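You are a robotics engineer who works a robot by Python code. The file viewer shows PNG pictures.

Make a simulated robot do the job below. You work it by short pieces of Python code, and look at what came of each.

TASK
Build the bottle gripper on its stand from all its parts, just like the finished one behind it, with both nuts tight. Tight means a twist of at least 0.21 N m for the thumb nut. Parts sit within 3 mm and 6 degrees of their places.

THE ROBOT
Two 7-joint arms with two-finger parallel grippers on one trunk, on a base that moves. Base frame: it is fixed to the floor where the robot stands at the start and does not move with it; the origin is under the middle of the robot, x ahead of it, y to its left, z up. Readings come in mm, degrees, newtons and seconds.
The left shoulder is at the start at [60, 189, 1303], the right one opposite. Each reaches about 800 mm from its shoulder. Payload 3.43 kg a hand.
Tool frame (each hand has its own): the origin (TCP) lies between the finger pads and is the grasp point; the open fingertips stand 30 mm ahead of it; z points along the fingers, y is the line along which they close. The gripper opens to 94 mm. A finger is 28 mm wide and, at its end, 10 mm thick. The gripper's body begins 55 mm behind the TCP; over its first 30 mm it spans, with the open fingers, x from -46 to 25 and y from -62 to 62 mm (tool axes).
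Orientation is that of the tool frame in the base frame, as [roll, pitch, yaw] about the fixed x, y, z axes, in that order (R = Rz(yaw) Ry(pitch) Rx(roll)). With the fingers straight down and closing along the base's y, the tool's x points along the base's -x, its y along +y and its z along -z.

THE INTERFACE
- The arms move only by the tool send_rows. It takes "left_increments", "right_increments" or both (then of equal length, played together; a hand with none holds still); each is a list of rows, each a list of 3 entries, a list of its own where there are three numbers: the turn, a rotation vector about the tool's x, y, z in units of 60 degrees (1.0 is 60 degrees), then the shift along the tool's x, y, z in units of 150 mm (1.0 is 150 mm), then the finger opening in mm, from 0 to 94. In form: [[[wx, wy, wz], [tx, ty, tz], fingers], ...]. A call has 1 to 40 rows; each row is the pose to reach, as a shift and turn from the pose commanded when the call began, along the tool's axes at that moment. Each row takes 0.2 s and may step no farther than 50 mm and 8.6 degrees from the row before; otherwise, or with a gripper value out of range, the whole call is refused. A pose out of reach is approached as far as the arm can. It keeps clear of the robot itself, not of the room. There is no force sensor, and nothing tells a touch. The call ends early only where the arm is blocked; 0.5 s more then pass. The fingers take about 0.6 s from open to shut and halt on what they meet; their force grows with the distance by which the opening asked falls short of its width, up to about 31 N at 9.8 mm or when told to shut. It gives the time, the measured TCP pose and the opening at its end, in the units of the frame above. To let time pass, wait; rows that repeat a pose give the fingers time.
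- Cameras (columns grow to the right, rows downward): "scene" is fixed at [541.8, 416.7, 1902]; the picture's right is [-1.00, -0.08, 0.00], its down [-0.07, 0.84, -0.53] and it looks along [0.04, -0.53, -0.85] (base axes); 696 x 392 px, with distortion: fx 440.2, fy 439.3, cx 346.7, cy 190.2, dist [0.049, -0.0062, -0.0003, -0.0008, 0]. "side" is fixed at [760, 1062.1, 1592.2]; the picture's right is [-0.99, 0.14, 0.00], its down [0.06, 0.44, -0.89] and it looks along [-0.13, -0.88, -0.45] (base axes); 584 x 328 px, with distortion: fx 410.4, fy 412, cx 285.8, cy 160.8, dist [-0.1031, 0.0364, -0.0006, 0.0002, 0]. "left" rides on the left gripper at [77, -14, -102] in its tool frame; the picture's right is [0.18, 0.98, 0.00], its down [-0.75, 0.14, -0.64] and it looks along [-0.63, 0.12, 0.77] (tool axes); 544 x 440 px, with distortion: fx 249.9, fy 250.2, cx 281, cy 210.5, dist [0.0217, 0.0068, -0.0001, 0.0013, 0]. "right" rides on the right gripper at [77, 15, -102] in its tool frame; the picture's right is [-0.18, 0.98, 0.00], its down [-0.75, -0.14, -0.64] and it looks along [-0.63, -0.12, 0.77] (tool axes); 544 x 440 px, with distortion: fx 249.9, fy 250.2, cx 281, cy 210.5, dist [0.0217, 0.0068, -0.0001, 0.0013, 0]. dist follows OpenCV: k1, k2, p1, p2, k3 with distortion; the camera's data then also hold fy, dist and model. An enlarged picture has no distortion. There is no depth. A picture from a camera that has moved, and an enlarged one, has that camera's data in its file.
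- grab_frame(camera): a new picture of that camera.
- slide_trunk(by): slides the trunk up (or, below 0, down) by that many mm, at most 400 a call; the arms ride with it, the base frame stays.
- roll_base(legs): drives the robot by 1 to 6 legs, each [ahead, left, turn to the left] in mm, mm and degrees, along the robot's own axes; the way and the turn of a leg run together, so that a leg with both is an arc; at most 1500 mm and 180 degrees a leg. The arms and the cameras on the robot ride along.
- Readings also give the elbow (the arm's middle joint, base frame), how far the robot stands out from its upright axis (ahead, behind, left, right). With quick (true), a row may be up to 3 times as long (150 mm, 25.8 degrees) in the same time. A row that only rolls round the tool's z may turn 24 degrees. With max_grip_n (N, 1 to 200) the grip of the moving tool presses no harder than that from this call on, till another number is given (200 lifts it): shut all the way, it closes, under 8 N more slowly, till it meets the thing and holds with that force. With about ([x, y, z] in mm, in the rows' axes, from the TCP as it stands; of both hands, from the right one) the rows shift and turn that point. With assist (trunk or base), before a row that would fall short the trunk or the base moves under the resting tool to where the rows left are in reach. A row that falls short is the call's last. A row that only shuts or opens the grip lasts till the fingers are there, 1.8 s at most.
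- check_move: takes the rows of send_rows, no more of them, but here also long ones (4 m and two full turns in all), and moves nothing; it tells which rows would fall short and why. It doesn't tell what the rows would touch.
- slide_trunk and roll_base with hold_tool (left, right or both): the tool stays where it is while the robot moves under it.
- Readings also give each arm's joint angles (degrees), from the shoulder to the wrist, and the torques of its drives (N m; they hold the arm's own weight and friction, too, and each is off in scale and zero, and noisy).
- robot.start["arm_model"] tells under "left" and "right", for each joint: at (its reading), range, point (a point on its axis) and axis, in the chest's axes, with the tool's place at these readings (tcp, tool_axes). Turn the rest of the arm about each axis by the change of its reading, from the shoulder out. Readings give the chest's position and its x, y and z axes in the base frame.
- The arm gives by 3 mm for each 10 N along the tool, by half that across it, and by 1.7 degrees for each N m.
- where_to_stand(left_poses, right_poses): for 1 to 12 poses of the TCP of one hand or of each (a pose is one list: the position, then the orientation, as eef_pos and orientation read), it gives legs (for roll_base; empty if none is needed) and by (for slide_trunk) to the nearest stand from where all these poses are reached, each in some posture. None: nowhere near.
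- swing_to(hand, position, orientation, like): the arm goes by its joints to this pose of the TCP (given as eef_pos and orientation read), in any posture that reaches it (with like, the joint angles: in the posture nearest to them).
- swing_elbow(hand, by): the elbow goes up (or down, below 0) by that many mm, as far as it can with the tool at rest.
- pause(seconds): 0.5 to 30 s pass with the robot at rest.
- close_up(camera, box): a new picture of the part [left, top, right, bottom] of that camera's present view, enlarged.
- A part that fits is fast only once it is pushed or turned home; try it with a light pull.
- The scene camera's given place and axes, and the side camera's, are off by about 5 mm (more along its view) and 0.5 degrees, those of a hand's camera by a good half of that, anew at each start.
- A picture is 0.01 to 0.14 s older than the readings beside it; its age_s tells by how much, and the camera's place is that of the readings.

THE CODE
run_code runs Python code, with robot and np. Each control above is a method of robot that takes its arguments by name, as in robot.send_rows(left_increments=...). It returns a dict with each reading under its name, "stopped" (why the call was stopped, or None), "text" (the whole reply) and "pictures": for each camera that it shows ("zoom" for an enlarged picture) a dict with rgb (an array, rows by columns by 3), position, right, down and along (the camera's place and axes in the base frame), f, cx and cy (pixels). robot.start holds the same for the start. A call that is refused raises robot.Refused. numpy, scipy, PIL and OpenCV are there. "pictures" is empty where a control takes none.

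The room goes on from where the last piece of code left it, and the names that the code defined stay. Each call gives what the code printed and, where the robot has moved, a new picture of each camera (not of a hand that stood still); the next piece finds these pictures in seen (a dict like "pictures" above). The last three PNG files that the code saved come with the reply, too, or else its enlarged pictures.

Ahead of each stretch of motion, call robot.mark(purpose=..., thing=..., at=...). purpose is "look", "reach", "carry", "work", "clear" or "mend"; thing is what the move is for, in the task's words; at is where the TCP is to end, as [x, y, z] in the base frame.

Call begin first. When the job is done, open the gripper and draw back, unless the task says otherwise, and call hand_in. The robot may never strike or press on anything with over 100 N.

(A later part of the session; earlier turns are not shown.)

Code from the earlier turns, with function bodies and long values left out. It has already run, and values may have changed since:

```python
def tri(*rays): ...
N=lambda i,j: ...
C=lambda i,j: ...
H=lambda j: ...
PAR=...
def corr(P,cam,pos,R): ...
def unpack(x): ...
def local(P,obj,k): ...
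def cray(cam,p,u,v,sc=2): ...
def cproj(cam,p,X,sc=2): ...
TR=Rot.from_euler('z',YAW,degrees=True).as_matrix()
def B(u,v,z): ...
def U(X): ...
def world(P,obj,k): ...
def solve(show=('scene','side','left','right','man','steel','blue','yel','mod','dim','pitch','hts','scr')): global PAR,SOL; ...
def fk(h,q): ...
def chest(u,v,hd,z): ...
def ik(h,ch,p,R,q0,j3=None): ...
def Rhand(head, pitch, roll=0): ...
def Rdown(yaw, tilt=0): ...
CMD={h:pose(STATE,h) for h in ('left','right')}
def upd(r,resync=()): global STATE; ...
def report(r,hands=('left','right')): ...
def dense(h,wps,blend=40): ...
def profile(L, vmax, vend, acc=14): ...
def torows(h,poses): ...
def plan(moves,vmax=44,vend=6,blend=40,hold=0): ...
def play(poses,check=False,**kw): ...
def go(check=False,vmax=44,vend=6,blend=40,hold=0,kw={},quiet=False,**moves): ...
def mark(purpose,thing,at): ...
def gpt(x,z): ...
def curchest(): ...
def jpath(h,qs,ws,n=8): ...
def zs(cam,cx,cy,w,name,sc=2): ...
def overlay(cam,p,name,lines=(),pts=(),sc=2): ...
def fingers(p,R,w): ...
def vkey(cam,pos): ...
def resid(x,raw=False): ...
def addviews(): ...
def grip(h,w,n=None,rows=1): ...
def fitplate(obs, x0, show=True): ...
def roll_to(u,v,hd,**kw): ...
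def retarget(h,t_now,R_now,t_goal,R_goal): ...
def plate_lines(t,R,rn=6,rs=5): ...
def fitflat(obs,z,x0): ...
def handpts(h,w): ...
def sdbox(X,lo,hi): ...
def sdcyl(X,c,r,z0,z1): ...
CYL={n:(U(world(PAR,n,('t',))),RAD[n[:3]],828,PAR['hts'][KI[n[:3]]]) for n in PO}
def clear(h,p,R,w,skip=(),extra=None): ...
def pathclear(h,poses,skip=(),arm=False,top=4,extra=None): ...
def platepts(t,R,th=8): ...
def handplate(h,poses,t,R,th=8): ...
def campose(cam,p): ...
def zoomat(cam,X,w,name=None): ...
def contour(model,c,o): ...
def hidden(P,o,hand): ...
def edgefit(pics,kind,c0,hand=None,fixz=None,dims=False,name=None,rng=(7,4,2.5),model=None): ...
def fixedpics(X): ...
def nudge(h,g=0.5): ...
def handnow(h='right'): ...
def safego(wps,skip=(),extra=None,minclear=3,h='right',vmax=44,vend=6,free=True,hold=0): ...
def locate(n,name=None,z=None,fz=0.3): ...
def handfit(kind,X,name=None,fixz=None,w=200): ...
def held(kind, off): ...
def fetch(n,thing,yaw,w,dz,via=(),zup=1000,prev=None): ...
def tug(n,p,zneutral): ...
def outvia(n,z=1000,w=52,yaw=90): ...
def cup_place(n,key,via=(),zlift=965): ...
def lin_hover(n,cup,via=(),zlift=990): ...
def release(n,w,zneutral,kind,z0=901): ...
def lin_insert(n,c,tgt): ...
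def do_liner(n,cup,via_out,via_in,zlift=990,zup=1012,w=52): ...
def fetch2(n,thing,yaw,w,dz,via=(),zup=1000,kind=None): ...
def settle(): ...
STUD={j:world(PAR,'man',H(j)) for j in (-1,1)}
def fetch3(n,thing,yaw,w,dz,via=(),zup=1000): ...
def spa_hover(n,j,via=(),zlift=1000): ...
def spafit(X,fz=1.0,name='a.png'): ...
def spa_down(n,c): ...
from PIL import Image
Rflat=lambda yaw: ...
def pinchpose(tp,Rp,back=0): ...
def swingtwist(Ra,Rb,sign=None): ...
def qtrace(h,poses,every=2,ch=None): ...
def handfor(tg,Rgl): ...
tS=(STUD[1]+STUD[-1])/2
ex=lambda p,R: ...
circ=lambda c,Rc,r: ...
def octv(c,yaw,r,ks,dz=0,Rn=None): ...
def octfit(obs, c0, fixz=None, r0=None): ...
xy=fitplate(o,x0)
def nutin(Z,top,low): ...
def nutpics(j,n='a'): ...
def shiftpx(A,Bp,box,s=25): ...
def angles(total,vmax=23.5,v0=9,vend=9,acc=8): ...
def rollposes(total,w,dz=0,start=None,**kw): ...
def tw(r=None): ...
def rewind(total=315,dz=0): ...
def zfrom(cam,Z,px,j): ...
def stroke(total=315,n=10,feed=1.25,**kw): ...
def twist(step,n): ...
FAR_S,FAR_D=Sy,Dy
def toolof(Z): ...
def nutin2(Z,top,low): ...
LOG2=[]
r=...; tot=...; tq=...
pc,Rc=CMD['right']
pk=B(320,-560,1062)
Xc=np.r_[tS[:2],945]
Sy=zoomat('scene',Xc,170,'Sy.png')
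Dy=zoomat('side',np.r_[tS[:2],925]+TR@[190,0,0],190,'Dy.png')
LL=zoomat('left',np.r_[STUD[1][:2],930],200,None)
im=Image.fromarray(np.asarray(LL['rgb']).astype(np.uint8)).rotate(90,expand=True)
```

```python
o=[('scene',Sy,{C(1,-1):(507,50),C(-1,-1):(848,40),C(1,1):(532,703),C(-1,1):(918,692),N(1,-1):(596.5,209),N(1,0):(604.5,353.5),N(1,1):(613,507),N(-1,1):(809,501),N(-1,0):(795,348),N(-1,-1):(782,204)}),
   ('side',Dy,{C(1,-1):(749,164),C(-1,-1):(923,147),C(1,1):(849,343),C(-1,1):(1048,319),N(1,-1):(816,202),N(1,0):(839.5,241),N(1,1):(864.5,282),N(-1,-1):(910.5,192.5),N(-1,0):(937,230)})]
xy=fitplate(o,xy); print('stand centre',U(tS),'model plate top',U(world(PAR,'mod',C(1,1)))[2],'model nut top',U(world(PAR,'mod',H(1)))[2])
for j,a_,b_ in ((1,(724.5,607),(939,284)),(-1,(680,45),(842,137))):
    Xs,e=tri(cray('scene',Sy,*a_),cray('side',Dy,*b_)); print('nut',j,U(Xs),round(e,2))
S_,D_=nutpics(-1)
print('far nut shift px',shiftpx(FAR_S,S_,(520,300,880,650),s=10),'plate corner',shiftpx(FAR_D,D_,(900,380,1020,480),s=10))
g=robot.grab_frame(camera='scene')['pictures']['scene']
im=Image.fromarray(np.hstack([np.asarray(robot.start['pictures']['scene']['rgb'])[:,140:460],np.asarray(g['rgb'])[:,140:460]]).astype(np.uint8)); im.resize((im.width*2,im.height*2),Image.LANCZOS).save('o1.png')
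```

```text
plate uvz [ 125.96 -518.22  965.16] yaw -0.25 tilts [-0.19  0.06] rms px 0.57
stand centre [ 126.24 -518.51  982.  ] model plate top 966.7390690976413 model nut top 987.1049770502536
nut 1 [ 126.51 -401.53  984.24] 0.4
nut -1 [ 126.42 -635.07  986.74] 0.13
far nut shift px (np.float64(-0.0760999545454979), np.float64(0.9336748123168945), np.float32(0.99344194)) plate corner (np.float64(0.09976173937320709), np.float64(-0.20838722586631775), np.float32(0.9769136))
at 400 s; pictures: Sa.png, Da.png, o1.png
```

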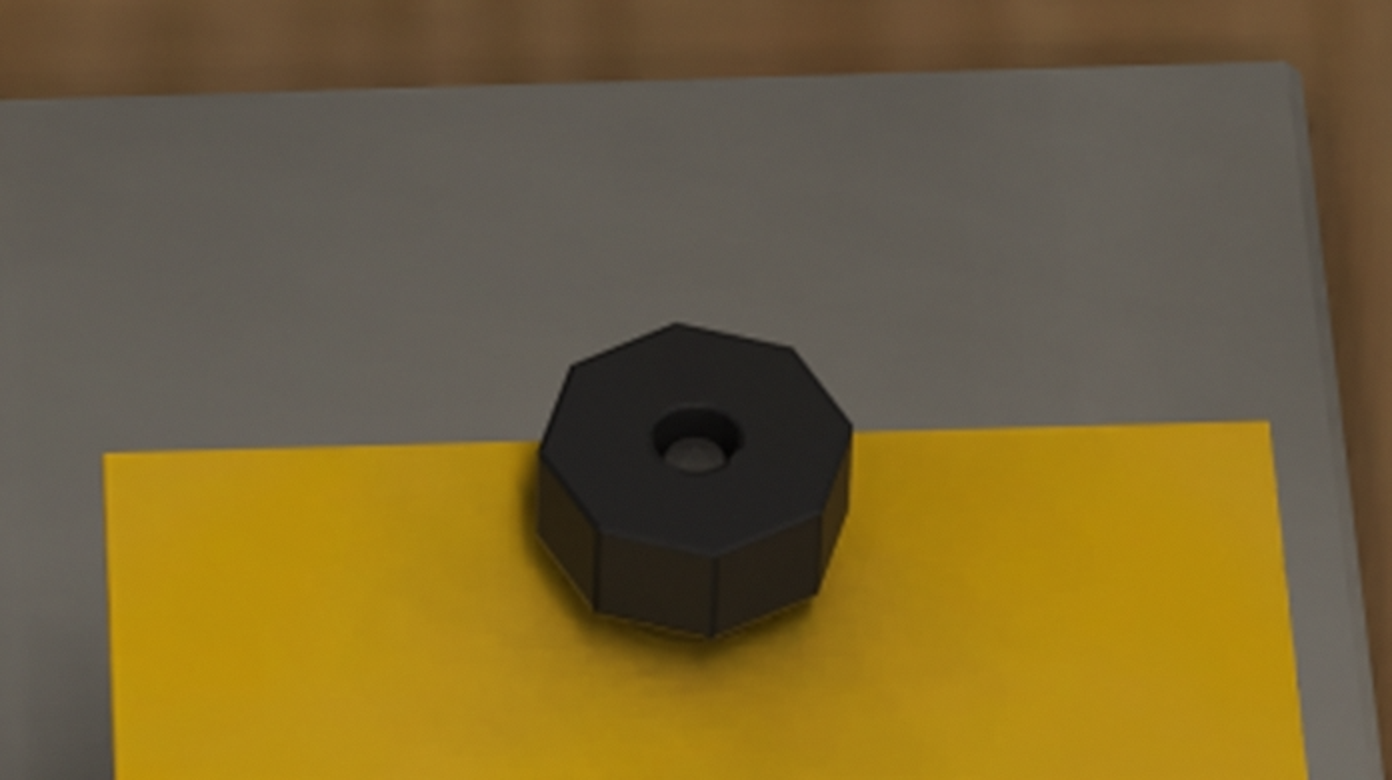

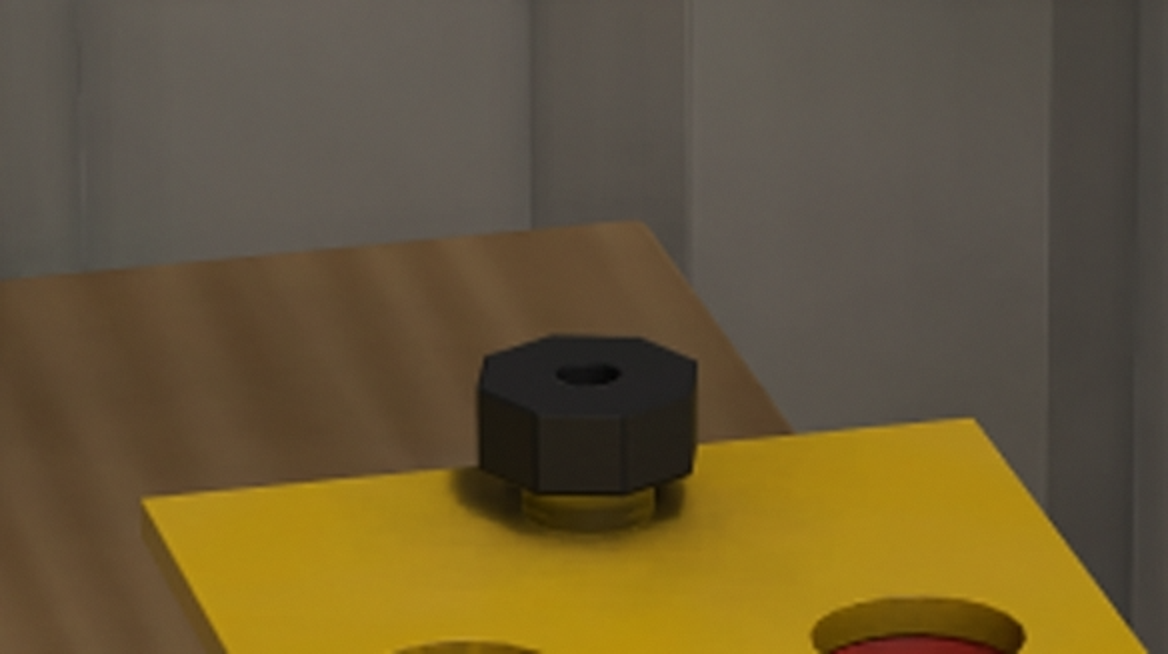

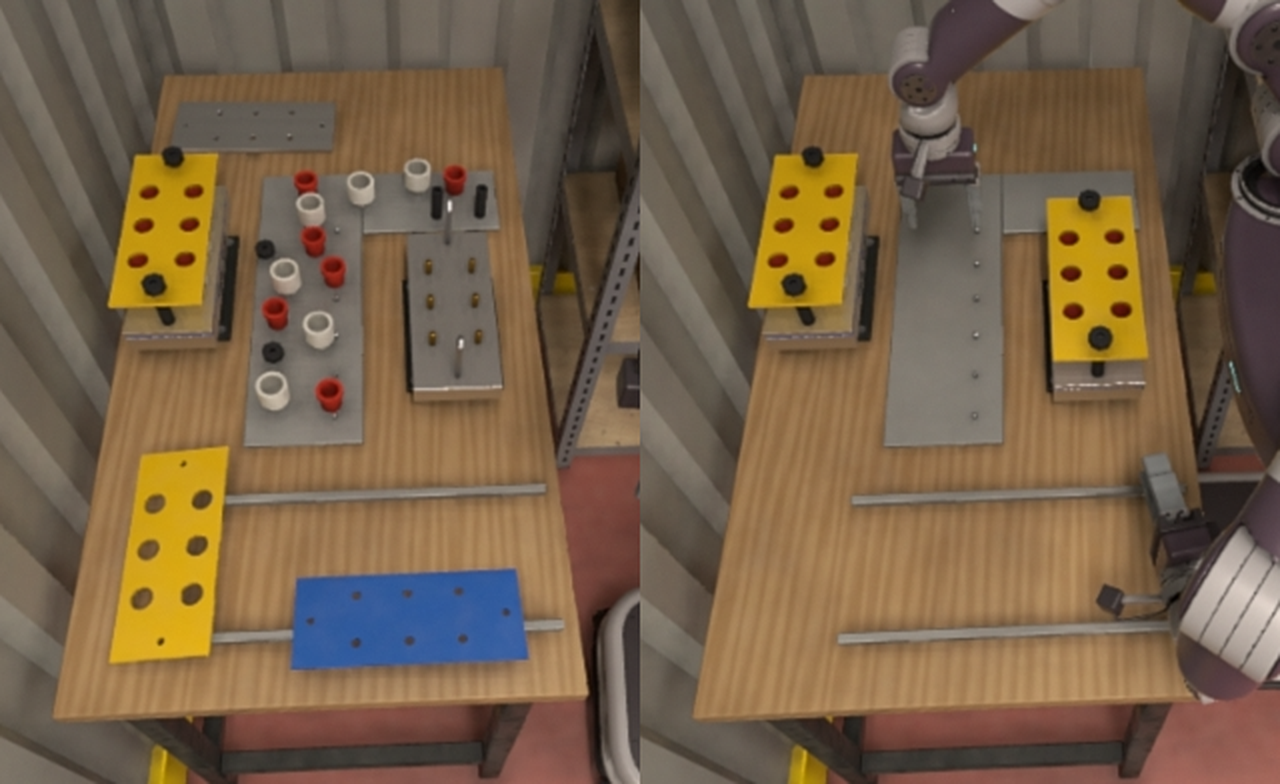

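Request:
hand_in()

```text
Handed in.
```

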